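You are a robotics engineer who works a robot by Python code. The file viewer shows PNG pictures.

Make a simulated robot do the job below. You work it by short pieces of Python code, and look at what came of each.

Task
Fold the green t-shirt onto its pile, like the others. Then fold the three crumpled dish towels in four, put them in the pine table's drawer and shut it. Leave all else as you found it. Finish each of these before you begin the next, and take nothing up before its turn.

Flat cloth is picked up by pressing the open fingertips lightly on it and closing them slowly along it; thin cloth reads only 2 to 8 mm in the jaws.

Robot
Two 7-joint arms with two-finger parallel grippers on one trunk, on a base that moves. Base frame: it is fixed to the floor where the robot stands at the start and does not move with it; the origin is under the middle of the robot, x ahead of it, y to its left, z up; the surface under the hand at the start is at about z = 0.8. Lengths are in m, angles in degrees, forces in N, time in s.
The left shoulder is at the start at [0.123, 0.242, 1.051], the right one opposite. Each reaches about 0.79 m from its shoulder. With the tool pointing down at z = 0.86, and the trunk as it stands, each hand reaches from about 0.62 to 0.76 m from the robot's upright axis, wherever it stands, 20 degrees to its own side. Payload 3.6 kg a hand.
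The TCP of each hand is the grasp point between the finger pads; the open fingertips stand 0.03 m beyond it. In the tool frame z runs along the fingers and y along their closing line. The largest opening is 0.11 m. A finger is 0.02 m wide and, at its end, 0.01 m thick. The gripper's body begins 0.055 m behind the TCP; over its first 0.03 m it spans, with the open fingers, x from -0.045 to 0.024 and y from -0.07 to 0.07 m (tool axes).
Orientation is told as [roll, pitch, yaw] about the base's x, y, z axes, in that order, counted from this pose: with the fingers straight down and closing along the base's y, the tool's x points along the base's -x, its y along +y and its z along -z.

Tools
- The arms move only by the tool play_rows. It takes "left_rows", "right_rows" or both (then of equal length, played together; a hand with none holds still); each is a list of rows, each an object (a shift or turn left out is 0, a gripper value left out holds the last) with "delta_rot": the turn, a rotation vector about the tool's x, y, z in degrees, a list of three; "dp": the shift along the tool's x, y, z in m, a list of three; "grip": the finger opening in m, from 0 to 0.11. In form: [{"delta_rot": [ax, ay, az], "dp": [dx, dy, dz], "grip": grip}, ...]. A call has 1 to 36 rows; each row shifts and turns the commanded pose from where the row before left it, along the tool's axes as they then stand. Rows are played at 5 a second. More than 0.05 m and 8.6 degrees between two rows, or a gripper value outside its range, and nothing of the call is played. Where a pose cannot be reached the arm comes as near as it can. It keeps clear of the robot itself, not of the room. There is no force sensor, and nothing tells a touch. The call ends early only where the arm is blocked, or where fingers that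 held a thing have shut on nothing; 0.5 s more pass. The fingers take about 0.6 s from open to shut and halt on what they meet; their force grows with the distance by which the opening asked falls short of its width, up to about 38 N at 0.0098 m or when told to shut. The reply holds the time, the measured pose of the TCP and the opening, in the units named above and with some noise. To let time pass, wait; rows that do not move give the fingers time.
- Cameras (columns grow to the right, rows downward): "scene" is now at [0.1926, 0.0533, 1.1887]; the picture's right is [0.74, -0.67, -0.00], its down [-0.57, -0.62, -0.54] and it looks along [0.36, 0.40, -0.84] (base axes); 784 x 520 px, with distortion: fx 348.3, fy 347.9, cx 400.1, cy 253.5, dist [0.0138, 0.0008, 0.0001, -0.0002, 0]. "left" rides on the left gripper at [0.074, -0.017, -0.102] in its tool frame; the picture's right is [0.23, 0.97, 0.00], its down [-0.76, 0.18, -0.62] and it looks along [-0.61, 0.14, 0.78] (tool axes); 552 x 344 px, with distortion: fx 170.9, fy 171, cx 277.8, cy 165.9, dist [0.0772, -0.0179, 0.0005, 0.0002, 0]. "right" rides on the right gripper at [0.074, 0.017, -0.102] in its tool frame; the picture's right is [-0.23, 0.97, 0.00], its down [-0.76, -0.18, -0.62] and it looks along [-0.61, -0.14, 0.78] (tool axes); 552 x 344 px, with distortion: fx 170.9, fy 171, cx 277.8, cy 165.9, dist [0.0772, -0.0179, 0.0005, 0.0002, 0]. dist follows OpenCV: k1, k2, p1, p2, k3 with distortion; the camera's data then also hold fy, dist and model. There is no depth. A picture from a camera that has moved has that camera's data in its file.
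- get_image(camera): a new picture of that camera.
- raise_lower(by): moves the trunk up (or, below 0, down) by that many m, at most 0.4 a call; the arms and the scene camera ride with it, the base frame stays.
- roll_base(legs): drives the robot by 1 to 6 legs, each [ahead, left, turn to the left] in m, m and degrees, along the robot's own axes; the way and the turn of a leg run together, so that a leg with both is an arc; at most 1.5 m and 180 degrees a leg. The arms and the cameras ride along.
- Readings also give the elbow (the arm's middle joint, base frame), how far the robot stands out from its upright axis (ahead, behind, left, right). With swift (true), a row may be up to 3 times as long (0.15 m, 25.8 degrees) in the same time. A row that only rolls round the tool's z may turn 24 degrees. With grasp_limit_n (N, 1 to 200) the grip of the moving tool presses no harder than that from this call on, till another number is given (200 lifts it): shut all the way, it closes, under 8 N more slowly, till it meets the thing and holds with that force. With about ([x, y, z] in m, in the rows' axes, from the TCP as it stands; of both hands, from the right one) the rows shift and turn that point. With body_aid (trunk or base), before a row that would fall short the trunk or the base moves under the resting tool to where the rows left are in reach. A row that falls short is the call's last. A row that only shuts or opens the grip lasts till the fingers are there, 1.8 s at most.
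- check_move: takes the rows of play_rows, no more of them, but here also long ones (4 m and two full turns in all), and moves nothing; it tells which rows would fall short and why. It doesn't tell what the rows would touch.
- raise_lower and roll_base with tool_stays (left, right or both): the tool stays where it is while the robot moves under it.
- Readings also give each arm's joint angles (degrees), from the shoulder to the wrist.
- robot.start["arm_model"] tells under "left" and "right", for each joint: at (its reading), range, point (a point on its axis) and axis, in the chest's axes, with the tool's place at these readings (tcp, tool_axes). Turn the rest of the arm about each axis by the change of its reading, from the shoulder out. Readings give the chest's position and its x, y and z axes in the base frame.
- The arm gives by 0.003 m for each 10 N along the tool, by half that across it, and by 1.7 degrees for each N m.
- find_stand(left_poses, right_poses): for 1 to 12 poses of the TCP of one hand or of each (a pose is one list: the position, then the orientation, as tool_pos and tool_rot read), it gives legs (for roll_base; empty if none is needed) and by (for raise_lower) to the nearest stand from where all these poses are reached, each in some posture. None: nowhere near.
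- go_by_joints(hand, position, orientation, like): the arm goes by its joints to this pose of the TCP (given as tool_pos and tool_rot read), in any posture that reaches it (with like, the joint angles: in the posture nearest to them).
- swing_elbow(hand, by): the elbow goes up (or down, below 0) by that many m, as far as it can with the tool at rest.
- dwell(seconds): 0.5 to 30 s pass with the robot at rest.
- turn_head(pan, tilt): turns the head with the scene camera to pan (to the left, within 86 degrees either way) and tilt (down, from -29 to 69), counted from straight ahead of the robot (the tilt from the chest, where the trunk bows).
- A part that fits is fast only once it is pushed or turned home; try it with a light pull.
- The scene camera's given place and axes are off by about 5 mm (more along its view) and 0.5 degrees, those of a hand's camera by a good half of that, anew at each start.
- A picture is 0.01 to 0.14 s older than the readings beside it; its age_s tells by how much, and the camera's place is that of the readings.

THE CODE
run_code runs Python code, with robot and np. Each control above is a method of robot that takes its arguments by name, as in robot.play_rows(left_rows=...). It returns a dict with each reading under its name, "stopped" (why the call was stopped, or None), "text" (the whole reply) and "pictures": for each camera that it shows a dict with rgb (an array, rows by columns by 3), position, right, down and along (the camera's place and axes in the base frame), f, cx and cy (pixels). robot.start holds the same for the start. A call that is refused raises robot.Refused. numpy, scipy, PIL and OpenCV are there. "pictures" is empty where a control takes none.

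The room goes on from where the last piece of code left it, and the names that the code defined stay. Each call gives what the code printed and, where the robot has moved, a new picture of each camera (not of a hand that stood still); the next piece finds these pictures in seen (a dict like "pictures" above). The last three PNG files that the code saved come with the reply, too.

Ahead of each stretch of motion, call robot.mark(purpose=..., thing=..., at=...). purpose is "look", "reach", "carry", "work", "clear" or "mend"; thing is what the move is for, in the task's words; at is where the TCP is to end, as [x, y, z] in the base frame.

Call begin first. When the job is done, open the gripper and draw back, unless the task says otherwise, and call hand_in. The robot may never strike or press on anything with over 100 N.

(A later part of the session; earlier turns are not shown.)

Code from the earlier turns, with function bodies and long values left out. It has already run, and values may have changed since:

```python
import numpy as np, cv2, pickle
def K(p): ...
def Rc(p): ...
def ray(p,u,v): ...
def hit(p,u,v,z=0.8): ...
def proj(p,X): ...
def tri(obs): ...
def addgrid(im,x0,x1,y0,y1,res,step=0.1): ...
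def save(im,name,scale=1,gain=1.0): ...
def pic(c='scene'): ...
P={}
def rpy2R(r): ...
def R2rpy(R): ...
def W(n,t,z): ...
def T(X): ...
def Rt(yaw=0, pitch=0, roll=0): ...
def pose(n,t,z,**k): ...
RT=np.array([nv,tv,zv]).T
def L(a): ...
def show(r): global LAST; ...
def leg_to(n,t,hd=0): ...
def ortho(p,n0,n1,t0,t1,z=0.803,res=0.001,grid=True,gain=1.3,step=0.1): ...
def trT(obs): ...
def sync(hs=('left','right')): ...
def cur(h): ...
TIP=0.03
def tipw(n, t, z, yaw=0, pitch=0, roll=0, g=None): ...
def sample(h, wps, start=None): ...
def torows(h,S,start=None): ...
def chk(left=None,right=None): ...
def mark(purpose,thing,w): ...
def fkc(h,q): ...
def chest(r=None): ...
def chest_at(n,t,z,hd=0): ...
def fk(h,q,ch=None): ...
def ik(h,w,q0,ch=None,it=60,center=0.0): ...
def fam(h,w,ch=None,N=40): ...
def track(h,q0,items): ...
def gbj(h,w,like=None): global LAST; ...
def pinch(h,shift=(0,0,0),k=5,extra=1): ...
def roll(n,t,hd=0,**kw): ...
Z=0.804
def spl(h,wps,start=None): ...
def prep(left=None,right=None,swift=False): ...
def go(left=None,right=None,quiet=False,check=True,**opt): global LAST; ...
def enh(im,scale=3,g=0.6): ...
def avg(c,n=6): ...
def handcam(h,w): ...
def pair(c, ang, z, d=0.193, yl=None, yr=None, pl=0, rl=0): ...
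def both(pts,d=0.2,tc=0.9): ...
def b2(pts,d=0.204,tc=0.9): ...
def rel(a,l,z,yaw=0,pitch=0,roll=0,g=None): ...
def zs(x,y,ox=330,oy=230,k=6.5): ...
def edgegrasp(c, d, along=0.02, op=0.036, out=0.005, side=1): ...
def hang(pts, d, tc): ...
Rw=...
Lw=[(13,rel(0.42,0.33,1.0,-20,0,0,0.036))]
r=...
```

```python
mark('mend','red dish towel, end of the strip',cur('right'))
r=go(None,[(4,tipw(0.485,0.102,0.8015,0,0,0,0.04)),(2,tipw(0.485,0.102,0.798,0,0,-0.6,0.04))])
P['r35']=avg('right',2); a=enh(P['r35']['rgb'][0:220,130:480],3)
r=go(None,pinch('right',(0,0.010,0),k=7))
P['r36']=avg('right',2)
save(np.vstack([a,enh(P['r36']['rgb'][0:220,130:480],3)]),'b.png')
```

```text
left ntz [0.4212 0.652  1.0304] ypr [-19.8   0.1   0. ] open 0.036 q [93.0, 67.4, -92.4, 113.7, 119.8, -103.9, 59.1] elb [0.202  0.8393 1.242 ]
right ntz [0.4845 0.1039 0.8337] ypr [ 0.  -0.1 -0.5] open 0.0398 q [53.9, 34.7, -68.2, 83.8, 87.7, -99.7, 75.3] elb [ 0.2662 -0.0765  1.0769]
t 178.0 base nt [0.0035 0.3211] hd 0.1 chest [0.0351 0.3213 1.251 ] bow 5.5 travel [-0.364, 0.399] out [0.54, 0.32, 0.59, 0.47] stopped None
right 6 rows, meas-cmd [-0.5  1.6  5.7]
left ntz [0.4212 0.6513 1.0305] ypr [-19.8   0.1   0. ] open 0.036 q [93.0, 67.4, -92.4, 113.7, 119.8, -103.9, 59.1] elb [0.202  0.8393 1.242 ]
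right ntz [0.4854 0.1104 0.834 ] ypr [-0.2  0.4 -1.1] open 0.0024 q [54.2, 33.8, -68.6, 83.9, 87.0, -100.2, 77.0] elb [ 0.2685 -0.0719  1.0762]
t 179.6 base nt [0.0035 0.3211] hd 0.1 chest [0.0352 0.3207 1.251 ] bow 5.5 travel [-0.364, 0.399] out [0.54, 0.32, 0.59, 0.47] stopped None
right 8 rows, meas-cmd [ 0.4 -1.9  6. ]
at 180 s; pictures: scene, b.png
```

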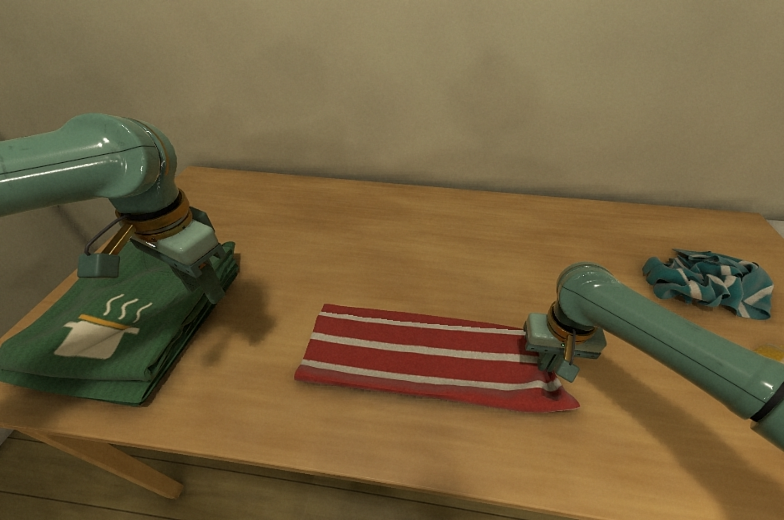

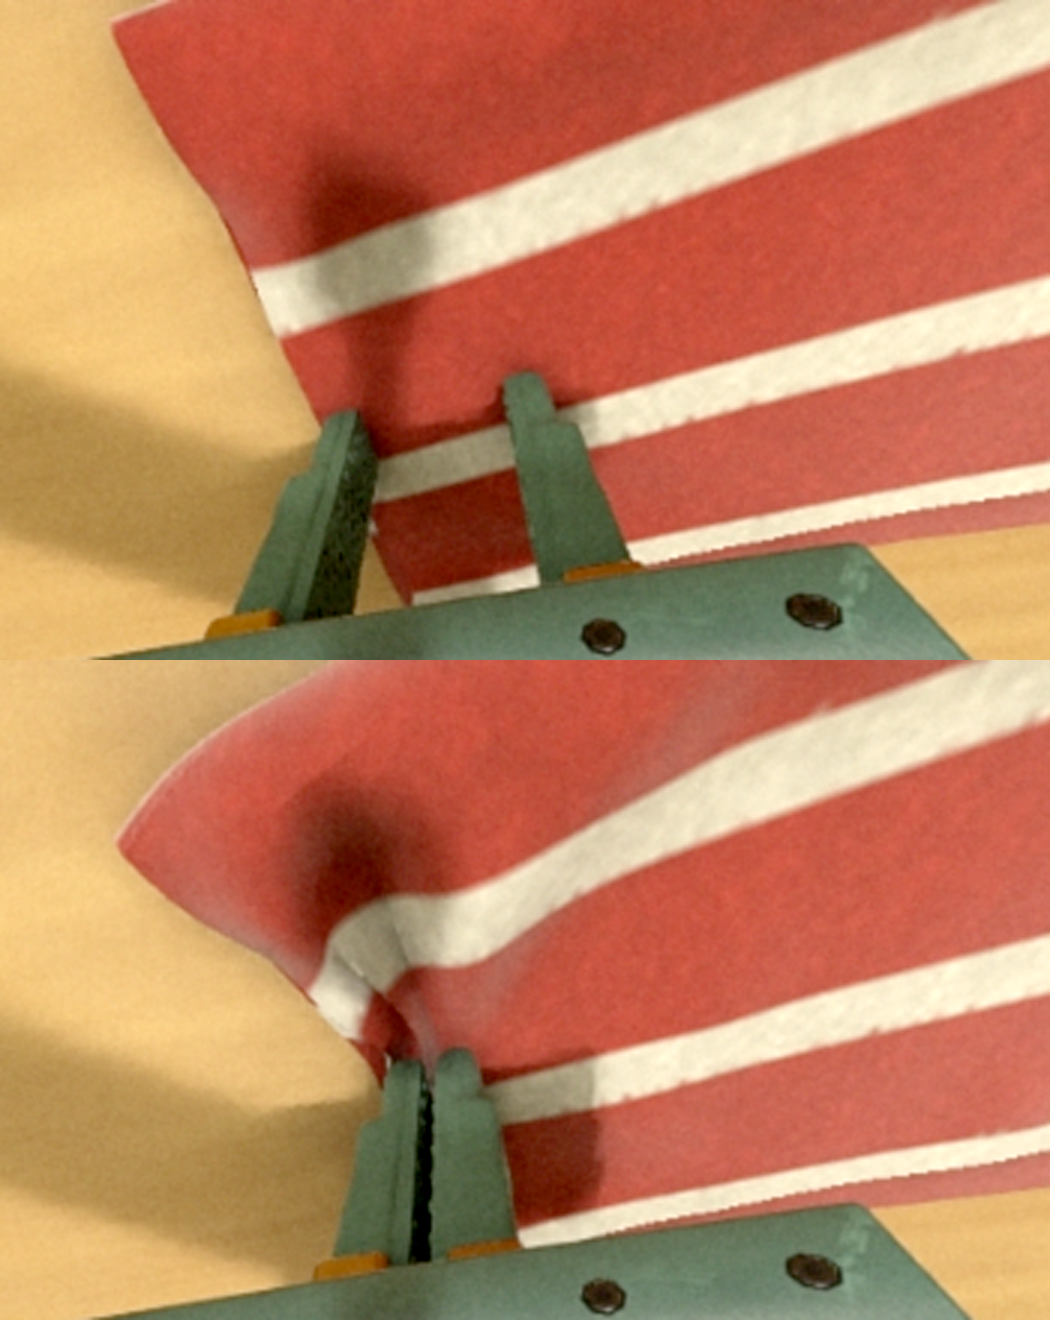

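```python
mark('work','red dish towel, fold in four',tipw(0.485,0.52,Z+0.016))
r=go(None,[(2,tipw(0.485,0.12,Z+0.04,0,0,0)),(4,tipw(0.485,0.18,Z+0.125))])
P['s35']=avg('scene',3);P['r35']=avg('right',3)
save(enh(P['r35']['rgb'][0:220,130:480],4),'b.png');save(enh(P['s35']['rgb'][250:450,270:640],4),'a.png')
```

```text
left ntz [0.4221 0.6515 1.0302] ypr [-19.8   0.1   0. ] open 0.036 q [93.0, 67.4, -92.4, 113.7, 119.8, -104.0, 59.2] elb [0.202  0.8393 1.242 ]
right ntz [0.4841 0.1799 0.9592] ypr [-0.1  0.1  0. ] open 0.0024 q [69.5, 30.3, -72.0, 94.5, 107.4, -117.4, 99.1] elb [ 0.3142 -0.0551  1.1331]
t 181.5 base nt [0.0035 0.3211] hd 0.1 chest [0.0364 0.3205 1.2508] bow 5.5 travel [-0.364, 0.399] out [0.54, 0.32, 0.59, 0.45] stopped None
right 6 rows, meas-cmd [-0.9 -0.1  0.2]
at 182 s; pictures: scene, right, b.png, a.png
```

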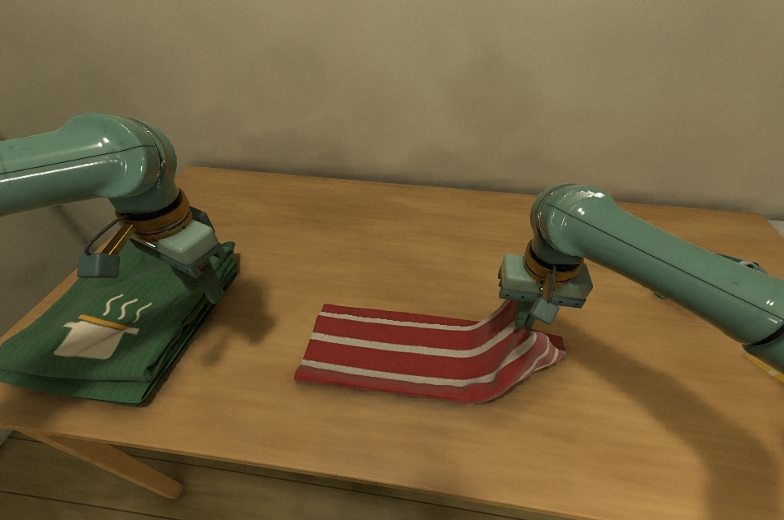

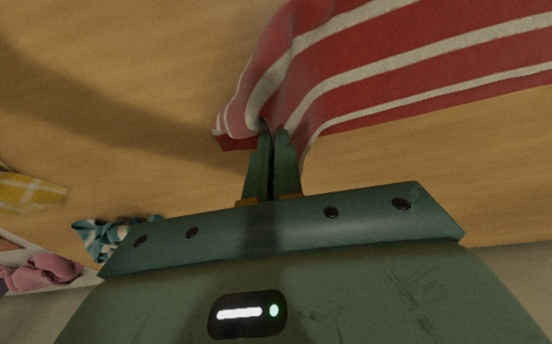

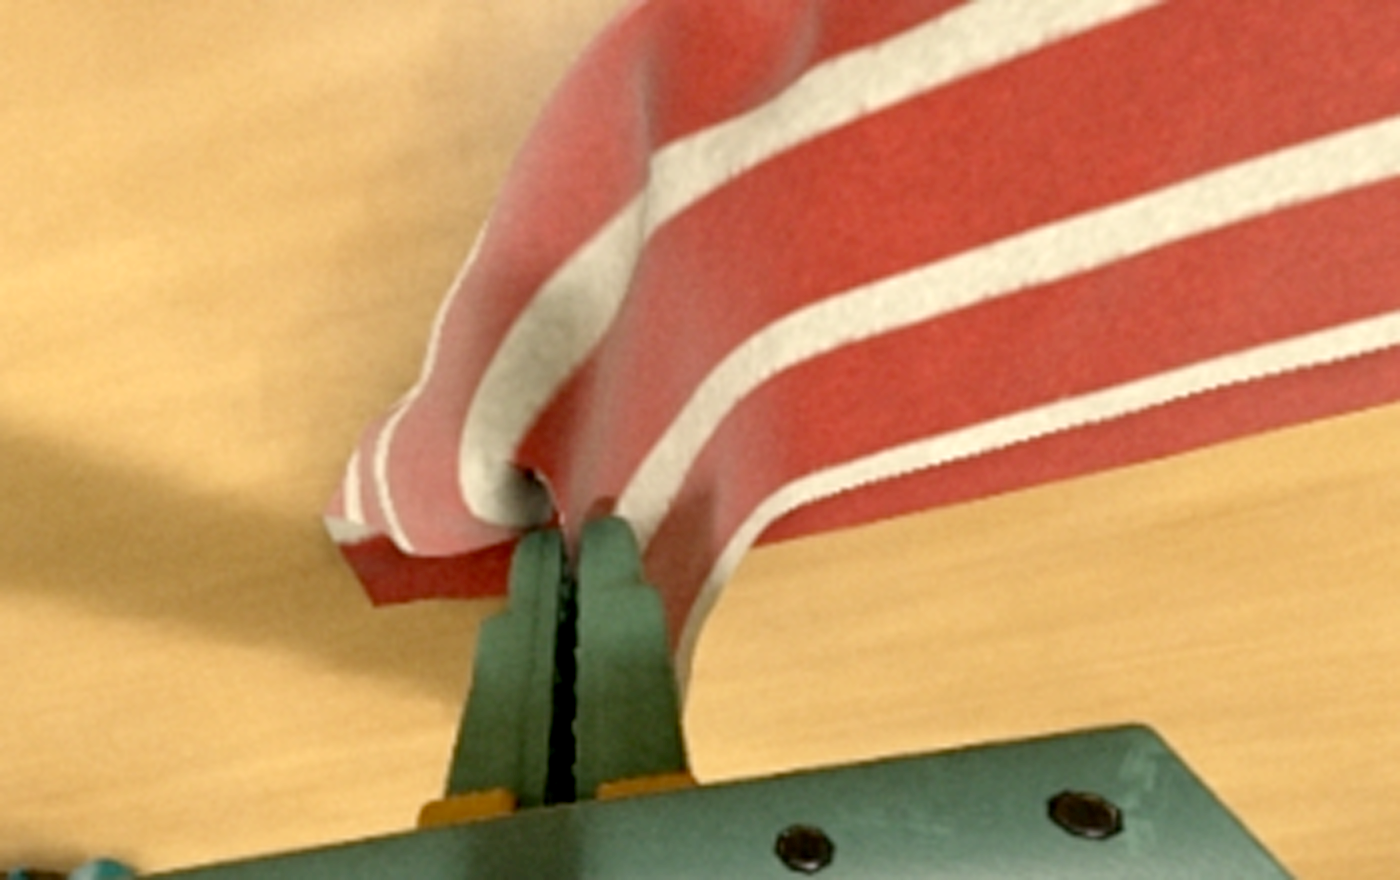

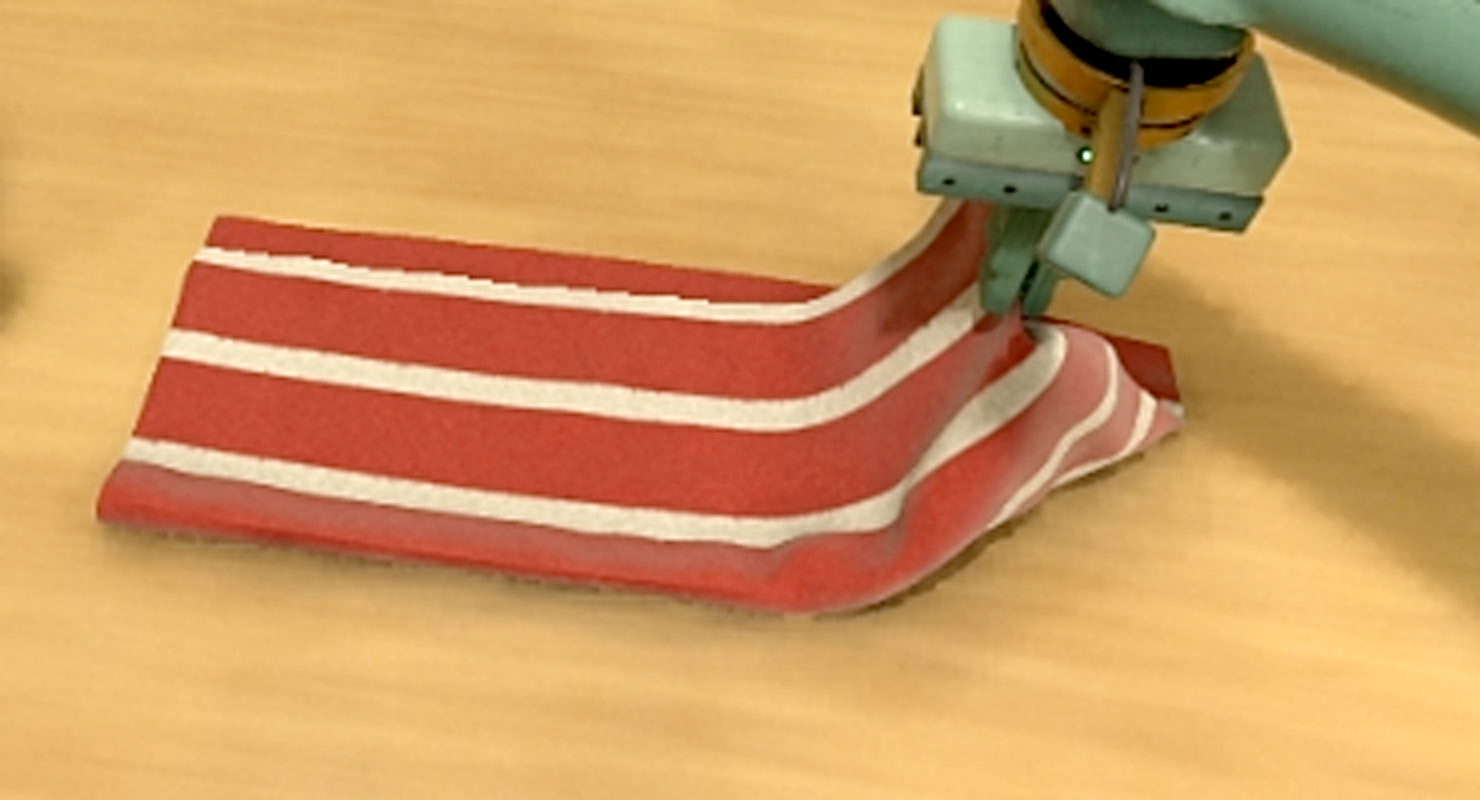

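```python
mark('mend','red dish towel, lay the top layer back',tipw(0.485,0.09,Z+0.03))
r=go(None,[(4,tipw(0.485,0.125,Z+0.045,0,0,4)),(3,tipw(0.485,0.103,Z+0.011,0,0,8)),(3,tipw(0.485,0.09,Z+0.011,0,0,5,0.028)),(2,tipw(0.485,0.065,Z+0.012,0,0,2,0.034)),(3,tipw(0.485,0.07,Z+0.035,0,0,1,0.04))])
P['s35']=avg('scene',3);P['r35']=avg('right',3)
save(ortho(P['r35'],0.33,0.63,0.0,0.25,0.805,0.0003,gain=1.8,step=0.02),'b.png');save(ortho(P['s35'],0.25,0.75,0.0,0.65,0.806,0.0005,gain=1.6,step=0.05),'a.png')
```

```text
left ntz [0.4221 0.6516 1.0301] ypr [-19.8   0.1   0. ] open 0.036 q [93.0, 67.4, -92.4, 113.7, 119.8, -103.9, 59.1] elb [0.202  0.8393 1.242 ]
right ntz [0.4843 0.068  0.8693] ypr [-0.1 -0.   1.1] open 0.0384 q [55.6, 41.8, -65.9, 89.2, 93.7, -101.8, 74.0] elb [ 0.2556 -0.1089  1.098 ]
t 185.1 base nt [0.0035 0.3211] hd 0.1 chest [0.0363 0.3207 1.2508] bow 5.5 travel [-0.364, 0.399] out [0.54, 0.32, 0.59, 0.51] stopped None
right 15 rows, meas-cmd [-0.7 -1.4  0.3]
at 185 s; pictures: scene, right, b.png, a.png
```

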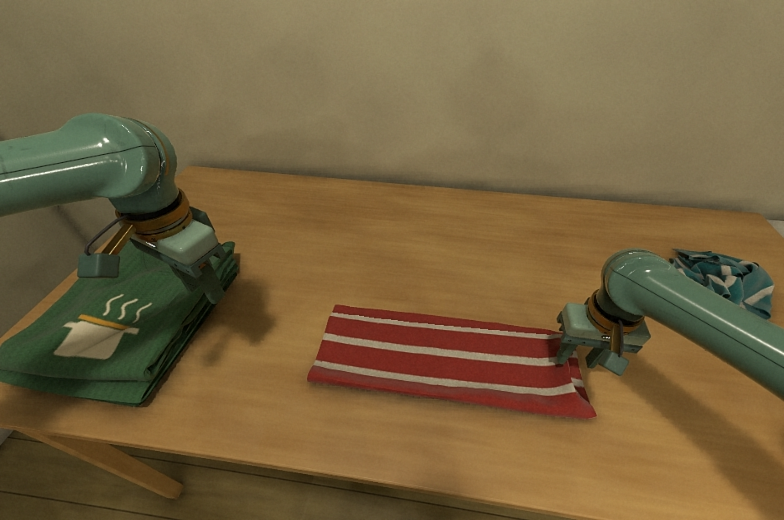

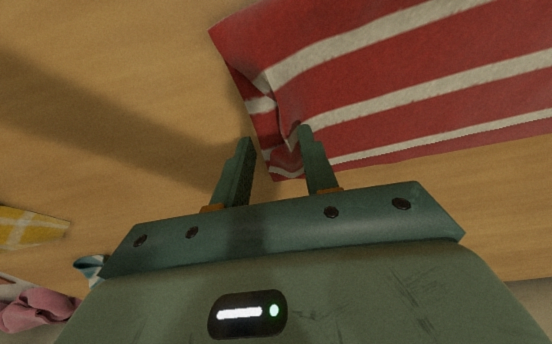

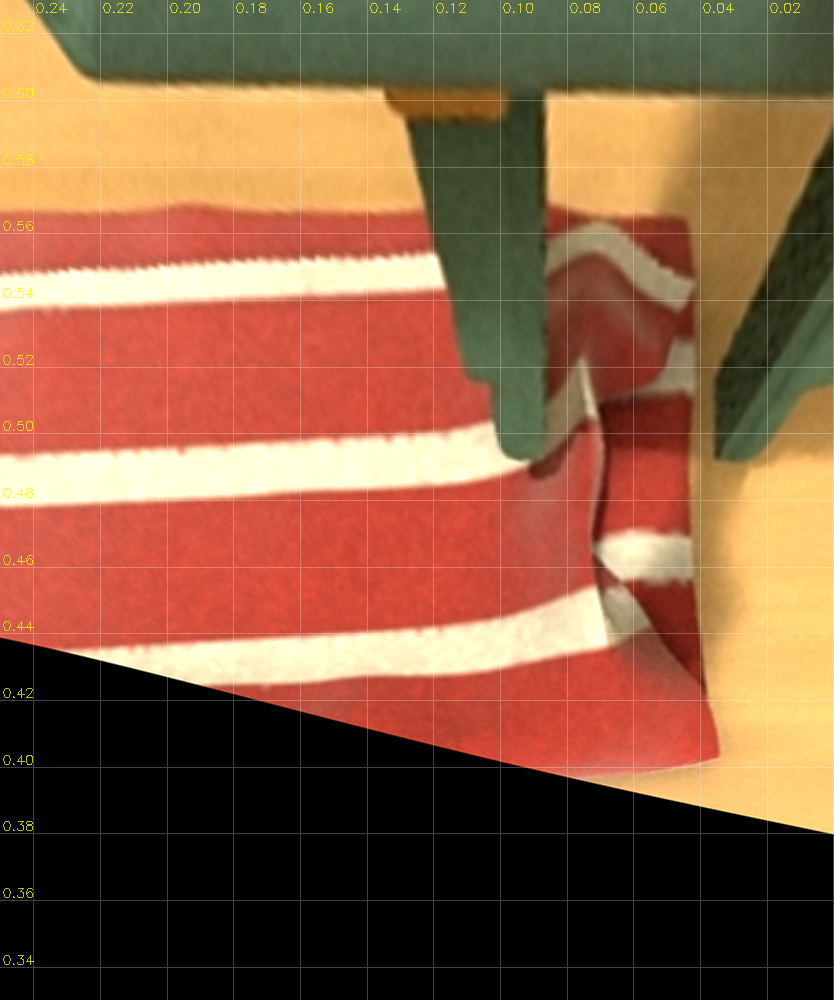

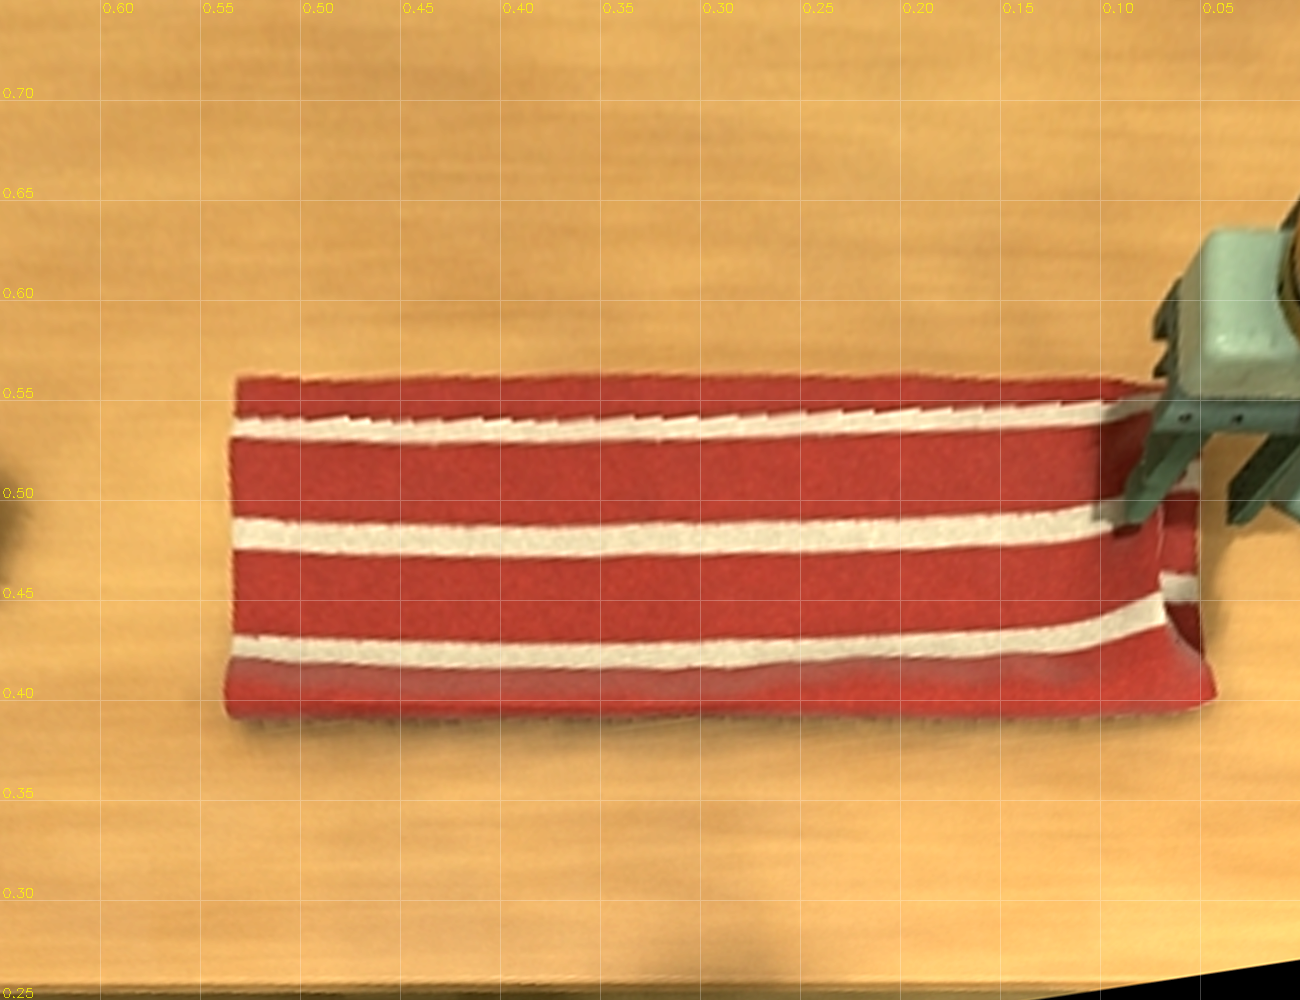

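```python
def pinch2(h,g0,g1,k,inner,dh=0.0012,bias=-0.3,zc=0.7985,keep=1.0):
    # close from g0 to g1 with the inner finger (side +1: tool +y) at rest and dh higher than the outer
    c=cur(h); R=RT.T@Rt(*c[3:6]); tip=c[:3]+R[:,2]*TIP; y=R[:,1]*[1,1,0]; y/=np.linalg.norm(y); S=[]
    for i in range(1,k+1):
        g=g0+(g1-g0)*i/k; p=tip+inner*y*keep*(g0-g)/2
        rl=inner*np.degrees(np.arctan(dh/(max(g,0.008)+0.01)))+bias
        S.append(tipw(p[0],p[1],zc,c[3],c[4],rl,g))
    return np.array(S,float)
mark('reach','red dish towel, both layers at the end',tipw(0.487,0.066,Z))
r=go(None,[(2,tipw(0.487,0.066,Z+0.012,0,0,0.8,0.057)),(2,tipw(0.487,0.066,0.7985,0,0,0.8,0.057))])
r=go(None,pinch2('right',0.057,0.033,4,+1))
P['r36']=avg('right',2); save(enh(P['r36']['rgb'][0:220,130:480],4),'b.png')
```

```text
left ntz [0.4214 0.6517 1.0305] ypr [-19.8   0.1   0. ] open 0.036 q [93.0, 67.4, -92.4, 113.7, 119.8, -103.9, 59.1] elb [0.202  0.8393 1.242 ]
right ntz [0.4867 0.0646 0.8333] ypr [-0.1  0.2  0.9] open 0.0573 q [52.5, 39.4, -65.8, 83.5, 88.6, -96.3, 68.7] elb [ 0.2521 -0.0988  1.0821]
t 186.2 base nt [0.0035 0.3211] hd 0.1 chest [0.0352 0.3207 1.251 ] bow 5.5 travel [-0.364, 0.399] out [0.54, 0.32, 0.59, 0.5] stopped None
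right 4 rows, meas-cmd [-0.3 -1.   4.8]
left ntz [0.4217 0.6514 1.0303] ypr [-19.8   0.1   0. ] open 0.036 q [93.0, 67.4, -92.4, 113.7, 119.8, -103.9, 59.1] elb [0.202  0.8393 1.242 ]
right ntz [0.487  0.076  0.8333] ypr [-0.2  0.3  1.2] open 0.0325 q [52.7, 38.3, -66.1, 83.7, 88.3, -96.6, 70.1] elb [ 0.2552 -0.0944  1.08  ]
t 187.3 base nt [0.0035 0.3211] hd 0.1 chest [0.0357 0.3205 1.2508] bow 5.5 travel [-0.364, 0.399] out [0.54, 0.32, 0.59, 0.49] stopped None
right 4 rows, meas-cmd [-0.  -1.3  4.8]
at 187 s; pictures: scene, right, b.png
```

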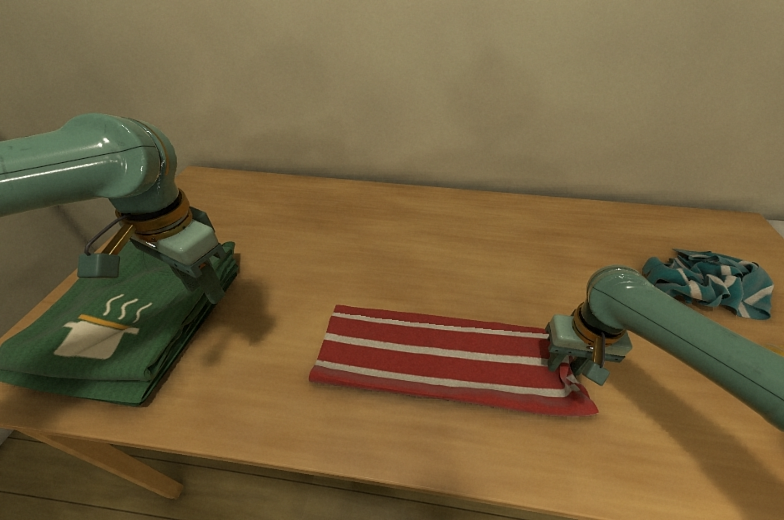

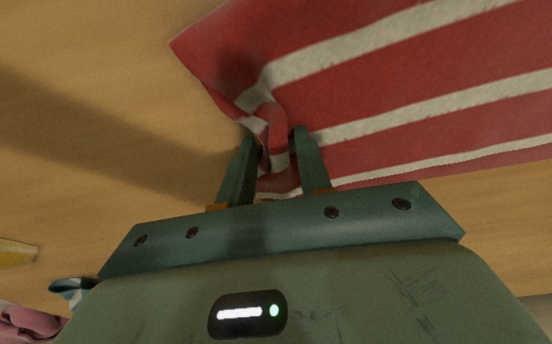

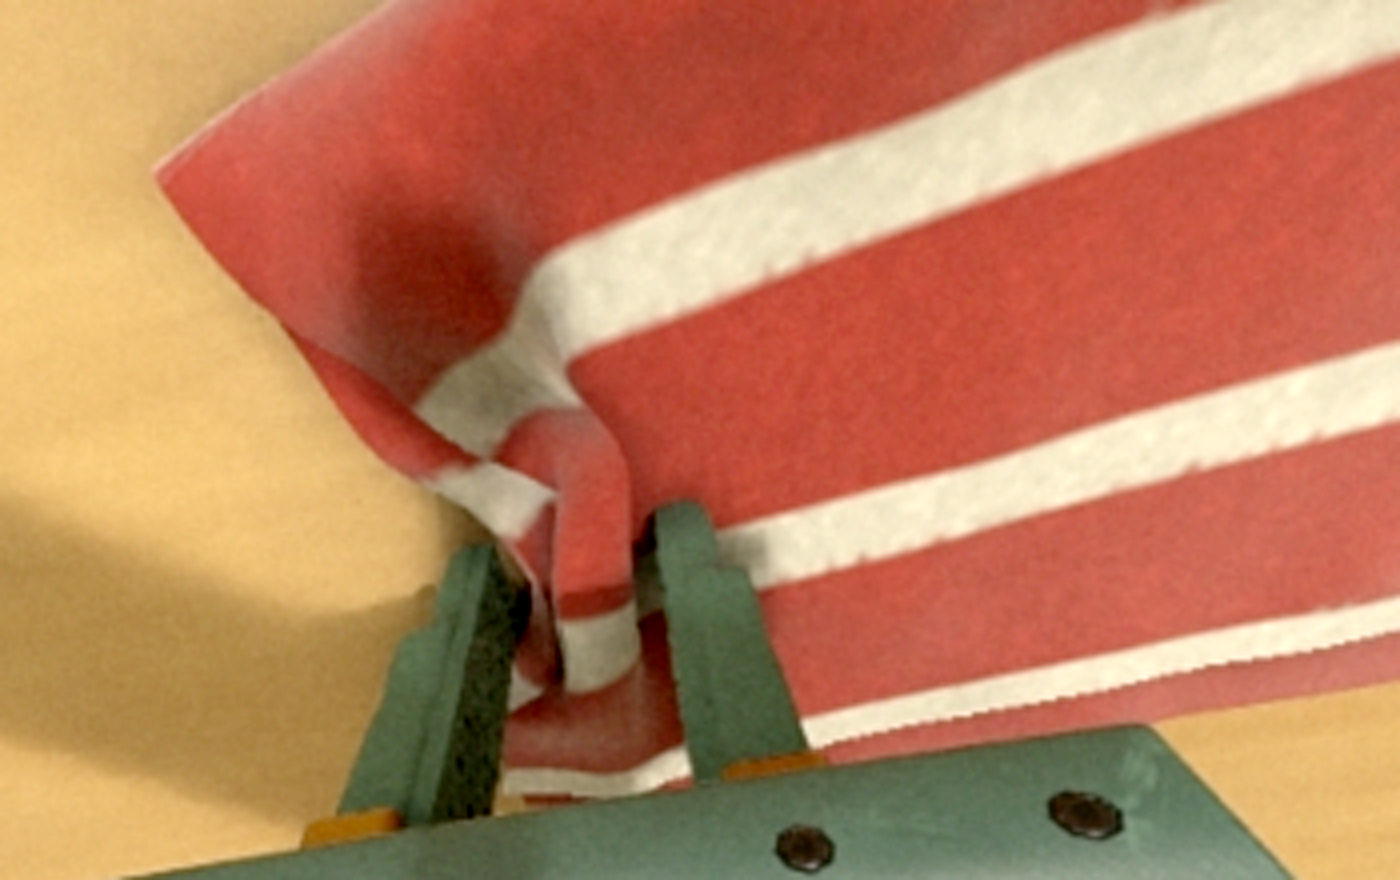

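```python
mark('work','red dish towel, fold in four',tipw(0.487,0.49,Z+0.016))
S=pinch2('right',0.033,0.0,4,+1); r=go(None,np.vstack([S,S[-1:]]))
r=go(None,[(2,tipw(0.487,0.10,Z+0.035,0,0,2)),(4,tipw(0.487,0.155,Z+0.12,0,0,0))])
P['s37']=avg('scene',3);P['r37']=avg('right',3)
save(enh(P['r37']['rgb'][0:220,130:480],4),'b.png');save(enh(P['s37']['rgb'][250:450,270:640],4),'a.png')
```

```text
left ntz [0.4216 0.6515 1.0304] ypr [-19.8   0.1   0. ] open 0.036 q [93.0, 67.4, -92.4, 113.7, 119.8, -103.9, 59.1] elb [0.202  0.8393 1.242 ]
right ntz [0.4877 0.0908 0.8334] ypr [0.1 0.2 3.5] open 0.0082 q [52.5, 37.2, -65.6, 83.3, 89.0, -95.6, 69.5] elb [ 0.258  -0.0888  1.078 ]
t 188.5 base nt [0.0035 0.3211] hd 0.1 chest [0.0357 0.3205 1.2508] bow 5.5 travel [-0.364, 0.399] out [0.54, 0.32, 0.59, 0.49] stopped None
right 5 rows, meas-cmd [ 0.7 -1.8  5. ]
left ntz [0.4223 0.6515 1.0302] ypr [-19.8   0.1   0. ] open 0.036 q [93.0, 67.4, -92.4, 113.7, 119.8, -104.0, 59.2] elb [0.202  0.8393 1.242 ]
right ntz [0.4862 0.1543 0.9546] ypr [-0.1  0.2  0.1] open 0.0036 q [68.3, 33.8, -71.0, 95.1, 106.5, -116.0, 95.3] elb [ 0.3047 -0.0722  1.1319]
t 190.2 base nt [0.0035 0.3211] hd 0.1 chest [0.0362 0.3207 1.2509] bow 5.5 travel [-0.364, 0.399] out [0.54, 0.32, 0.59, 0.47] stopped None
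right 6 rows, meas-cmd [-0.8 -0.7  0.6]
at 191 s; pictures: scene, right, b.png, a.png
```

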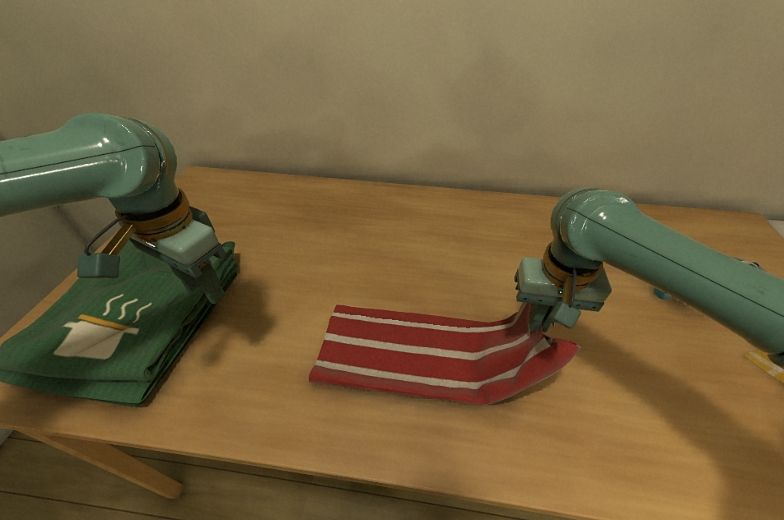

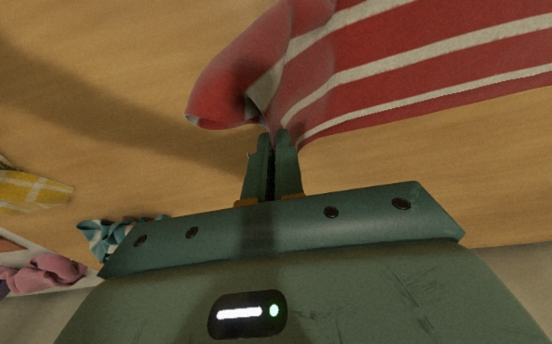

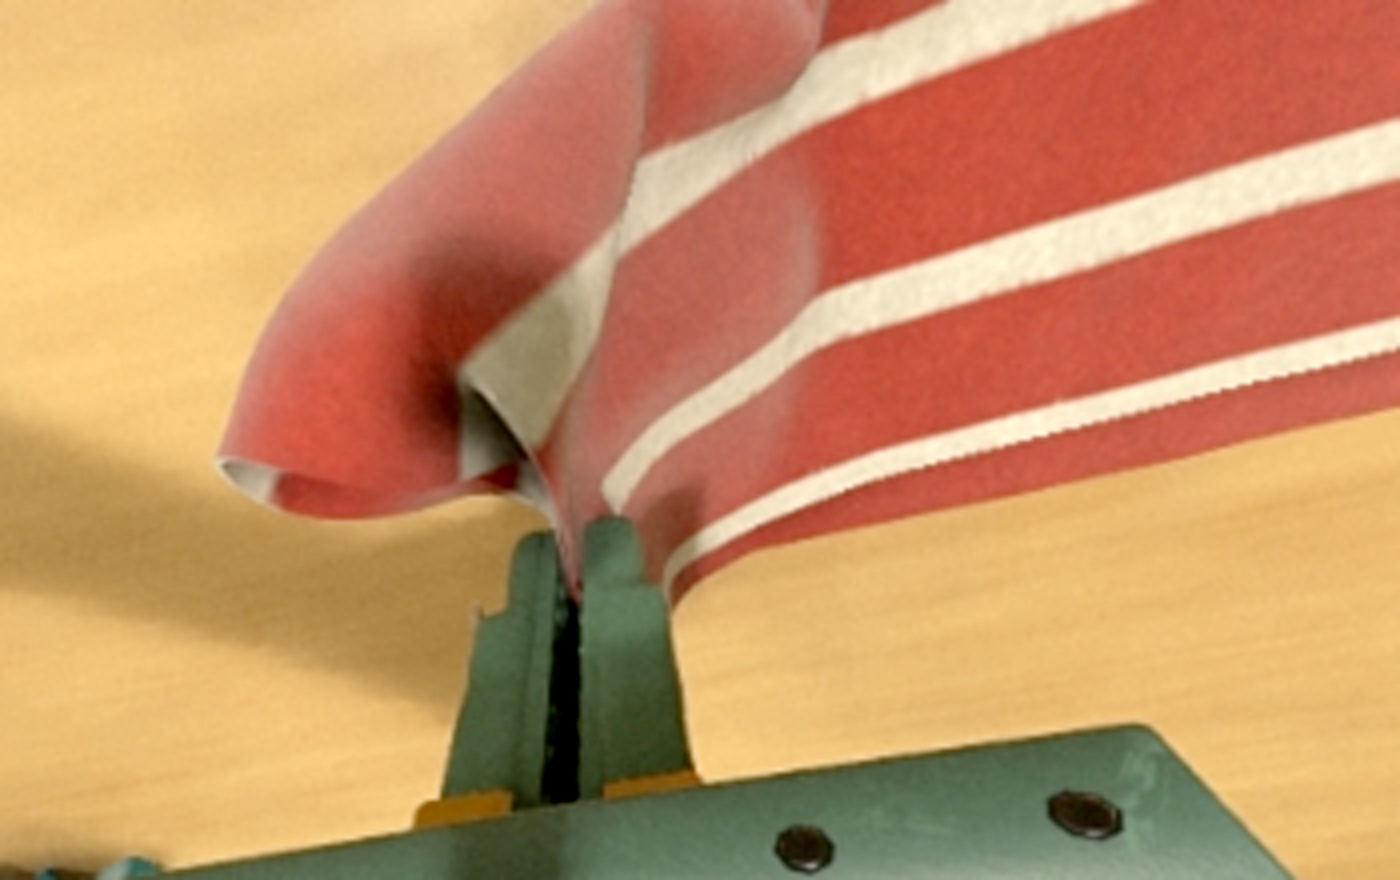

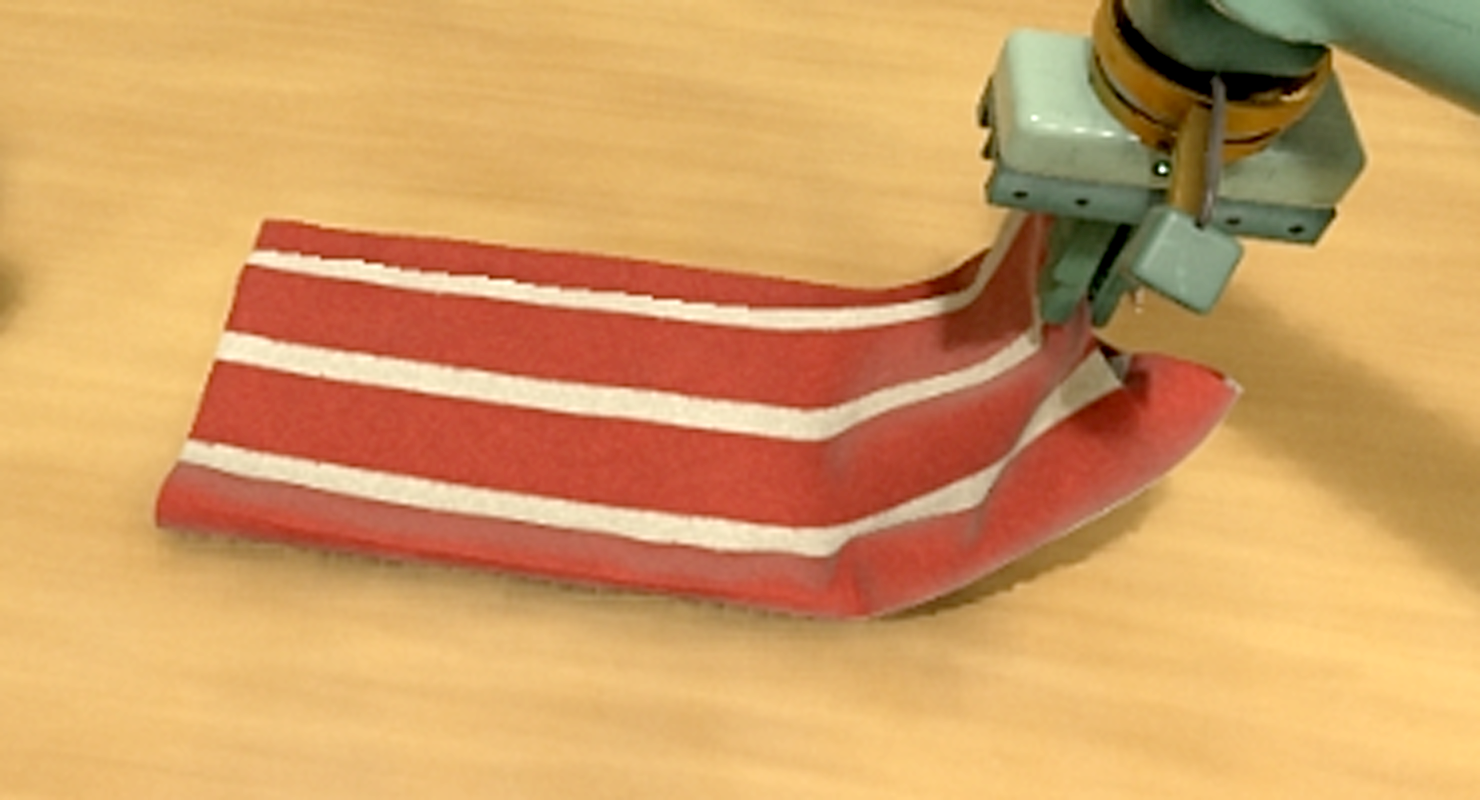

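```python
r=go(None,[(3,tipw(0.487,0.205,Z+0.165,0,0,0))],quiet=True)
r=roll(0.0,0.46,0)
r=go(None,[(4,tipw(0.487,0.425,Z+0.095,0,0,-10))])
P['s38']=avg('scene',3);P['r38']=avg('right',3)
save(enh(P['r38']['rgb'][0:220,30:480],3.3),'b.png');save(ortho(P['s38'],0.25,0.75,0.1,0.65,0.806,0.0005,gain=1.6,step=0.05),'a.png')
```

```text
left ntz [0.4196 0.7918 1.0301] ypr [-19.9   0.1   0. ] open 0.036 q [93.1, 67.4, -92.4, 113.7, 119.9, -104.0, 59.2] elb [0.1998 0.9795 1.2411]
right ntz [0.483  0.3449 0.9997] ypr [-0.1 -0.2  0. ] open 0.0036 q [75.6, 27.0, -73.4, 93.8, 114.7, -121.6, 104.9] elb [0.3278 0.1015 1.158 ]
t 193.8 base nt [-0.002   0.4636] hd -0.2 chest [0.0333 0.462  1.2506] bow 5.5 travel [-0.364, 0.399] out [0.54, 0.32, 0.59, 0.43] stopped None
left ntz [0.4199 0.7909 1.0303] ypr [-19.9   0.1   0. ] open 0.036 q [93.1, 67.4, -92.4, 113.7, 119.9, -104.0, 59.2] elb [0.1995 0.9784 1.241 ]
right ntz [0.4874 0.4295 0.9287] ypr [-0.1 -0.1 -9.9] open 0.0036 q [73.3, 6.6, -82.0, 73.5, 104.8, -120.8, 106.8] elb [0.3435 0.2113 1.134 ]
t 195.1 base nt [-0.002   0.4632] hd -0.2 chest [0.0333 0.461  1.2504] bow 5.5 travel [-0.364, 0.399] out [0.55, 0.32, 0.59, 0.32] stopped None
right 4 rows, meas-cmd [ 0.4 -0.8  0.2]
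at 195 s; pictures: scene, right, left, b.png, a.png
```

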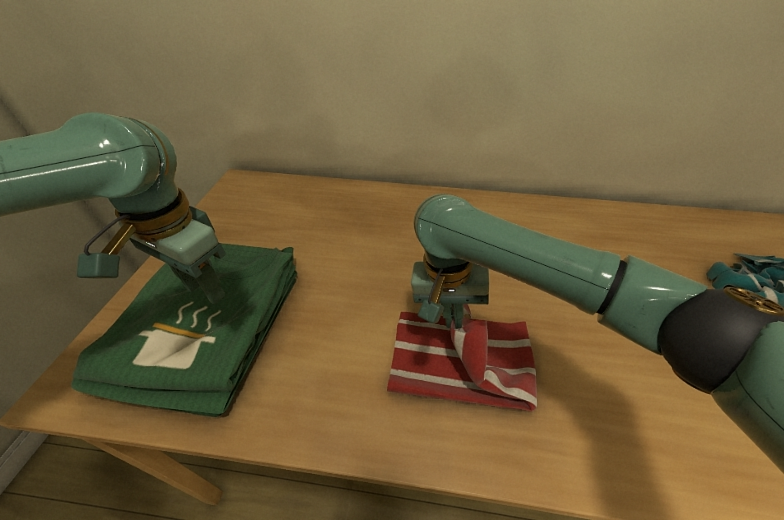

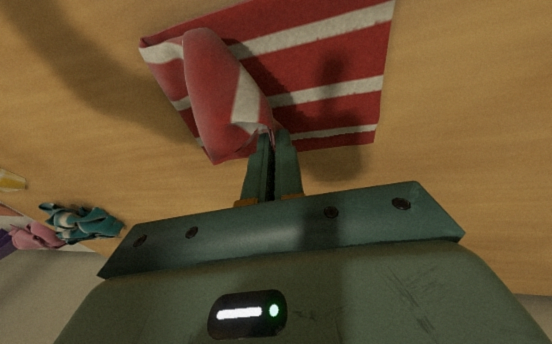

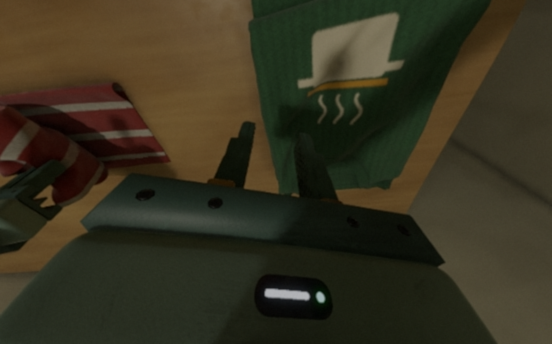

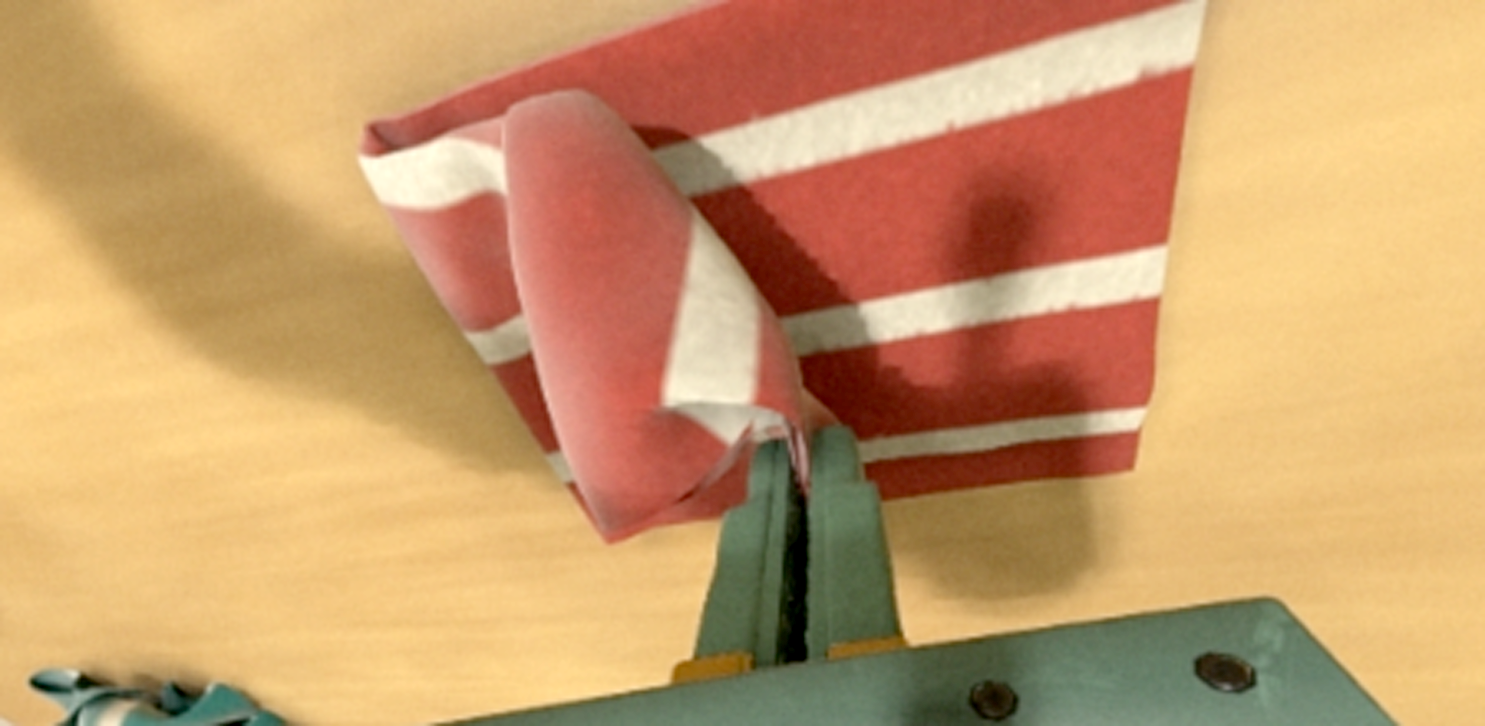

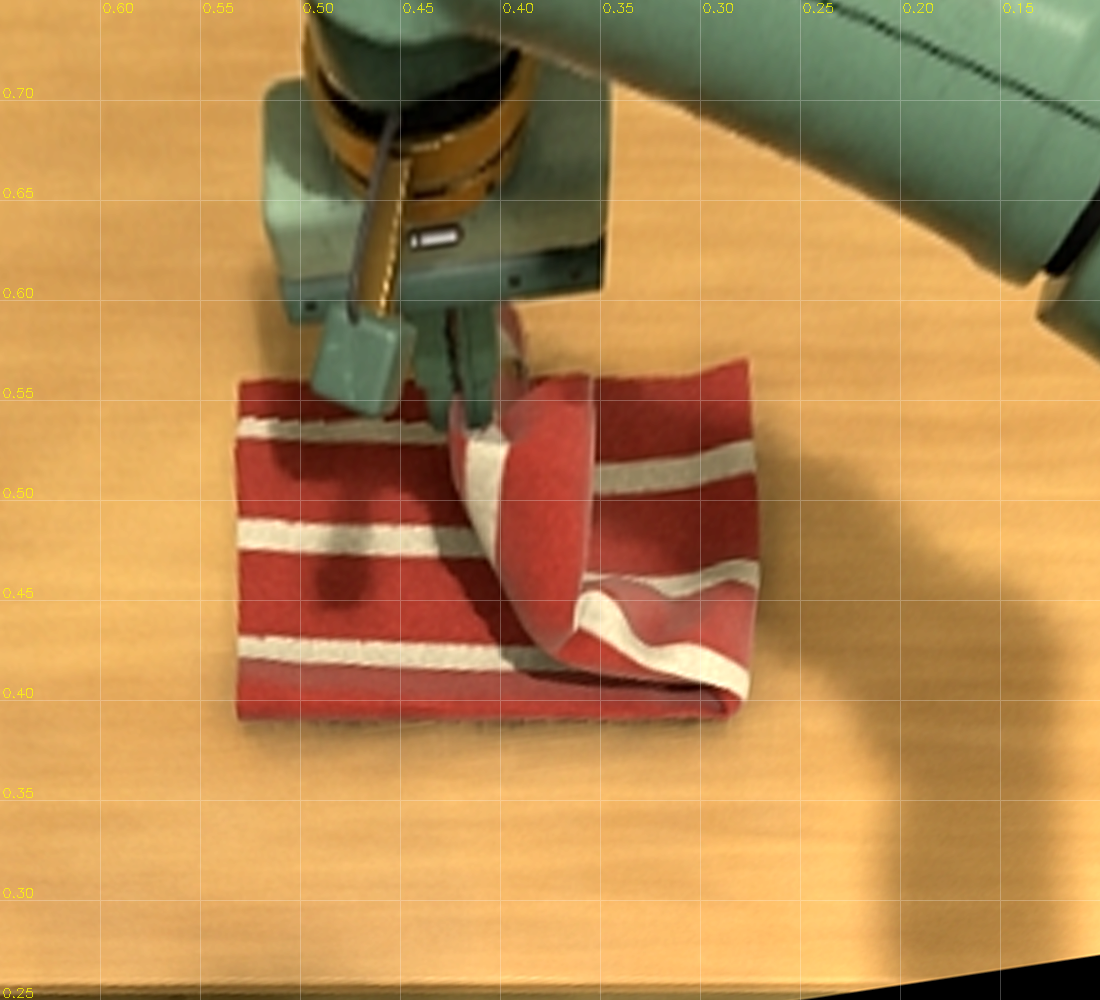

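```python
P['s60']=avg('scene',3); P['r60']=avg('right',3); P['l60']=avg('left',3)
save(P['s60']['rgb'],'a.png',2,1.0)
save(P['r60']['rgb'],'b.png',2,1.0)
save(P['l60']['rgb'],'c.png',2,1.0)
```

```text
at 196 s; pictures: a.png, b.png, c.png
```

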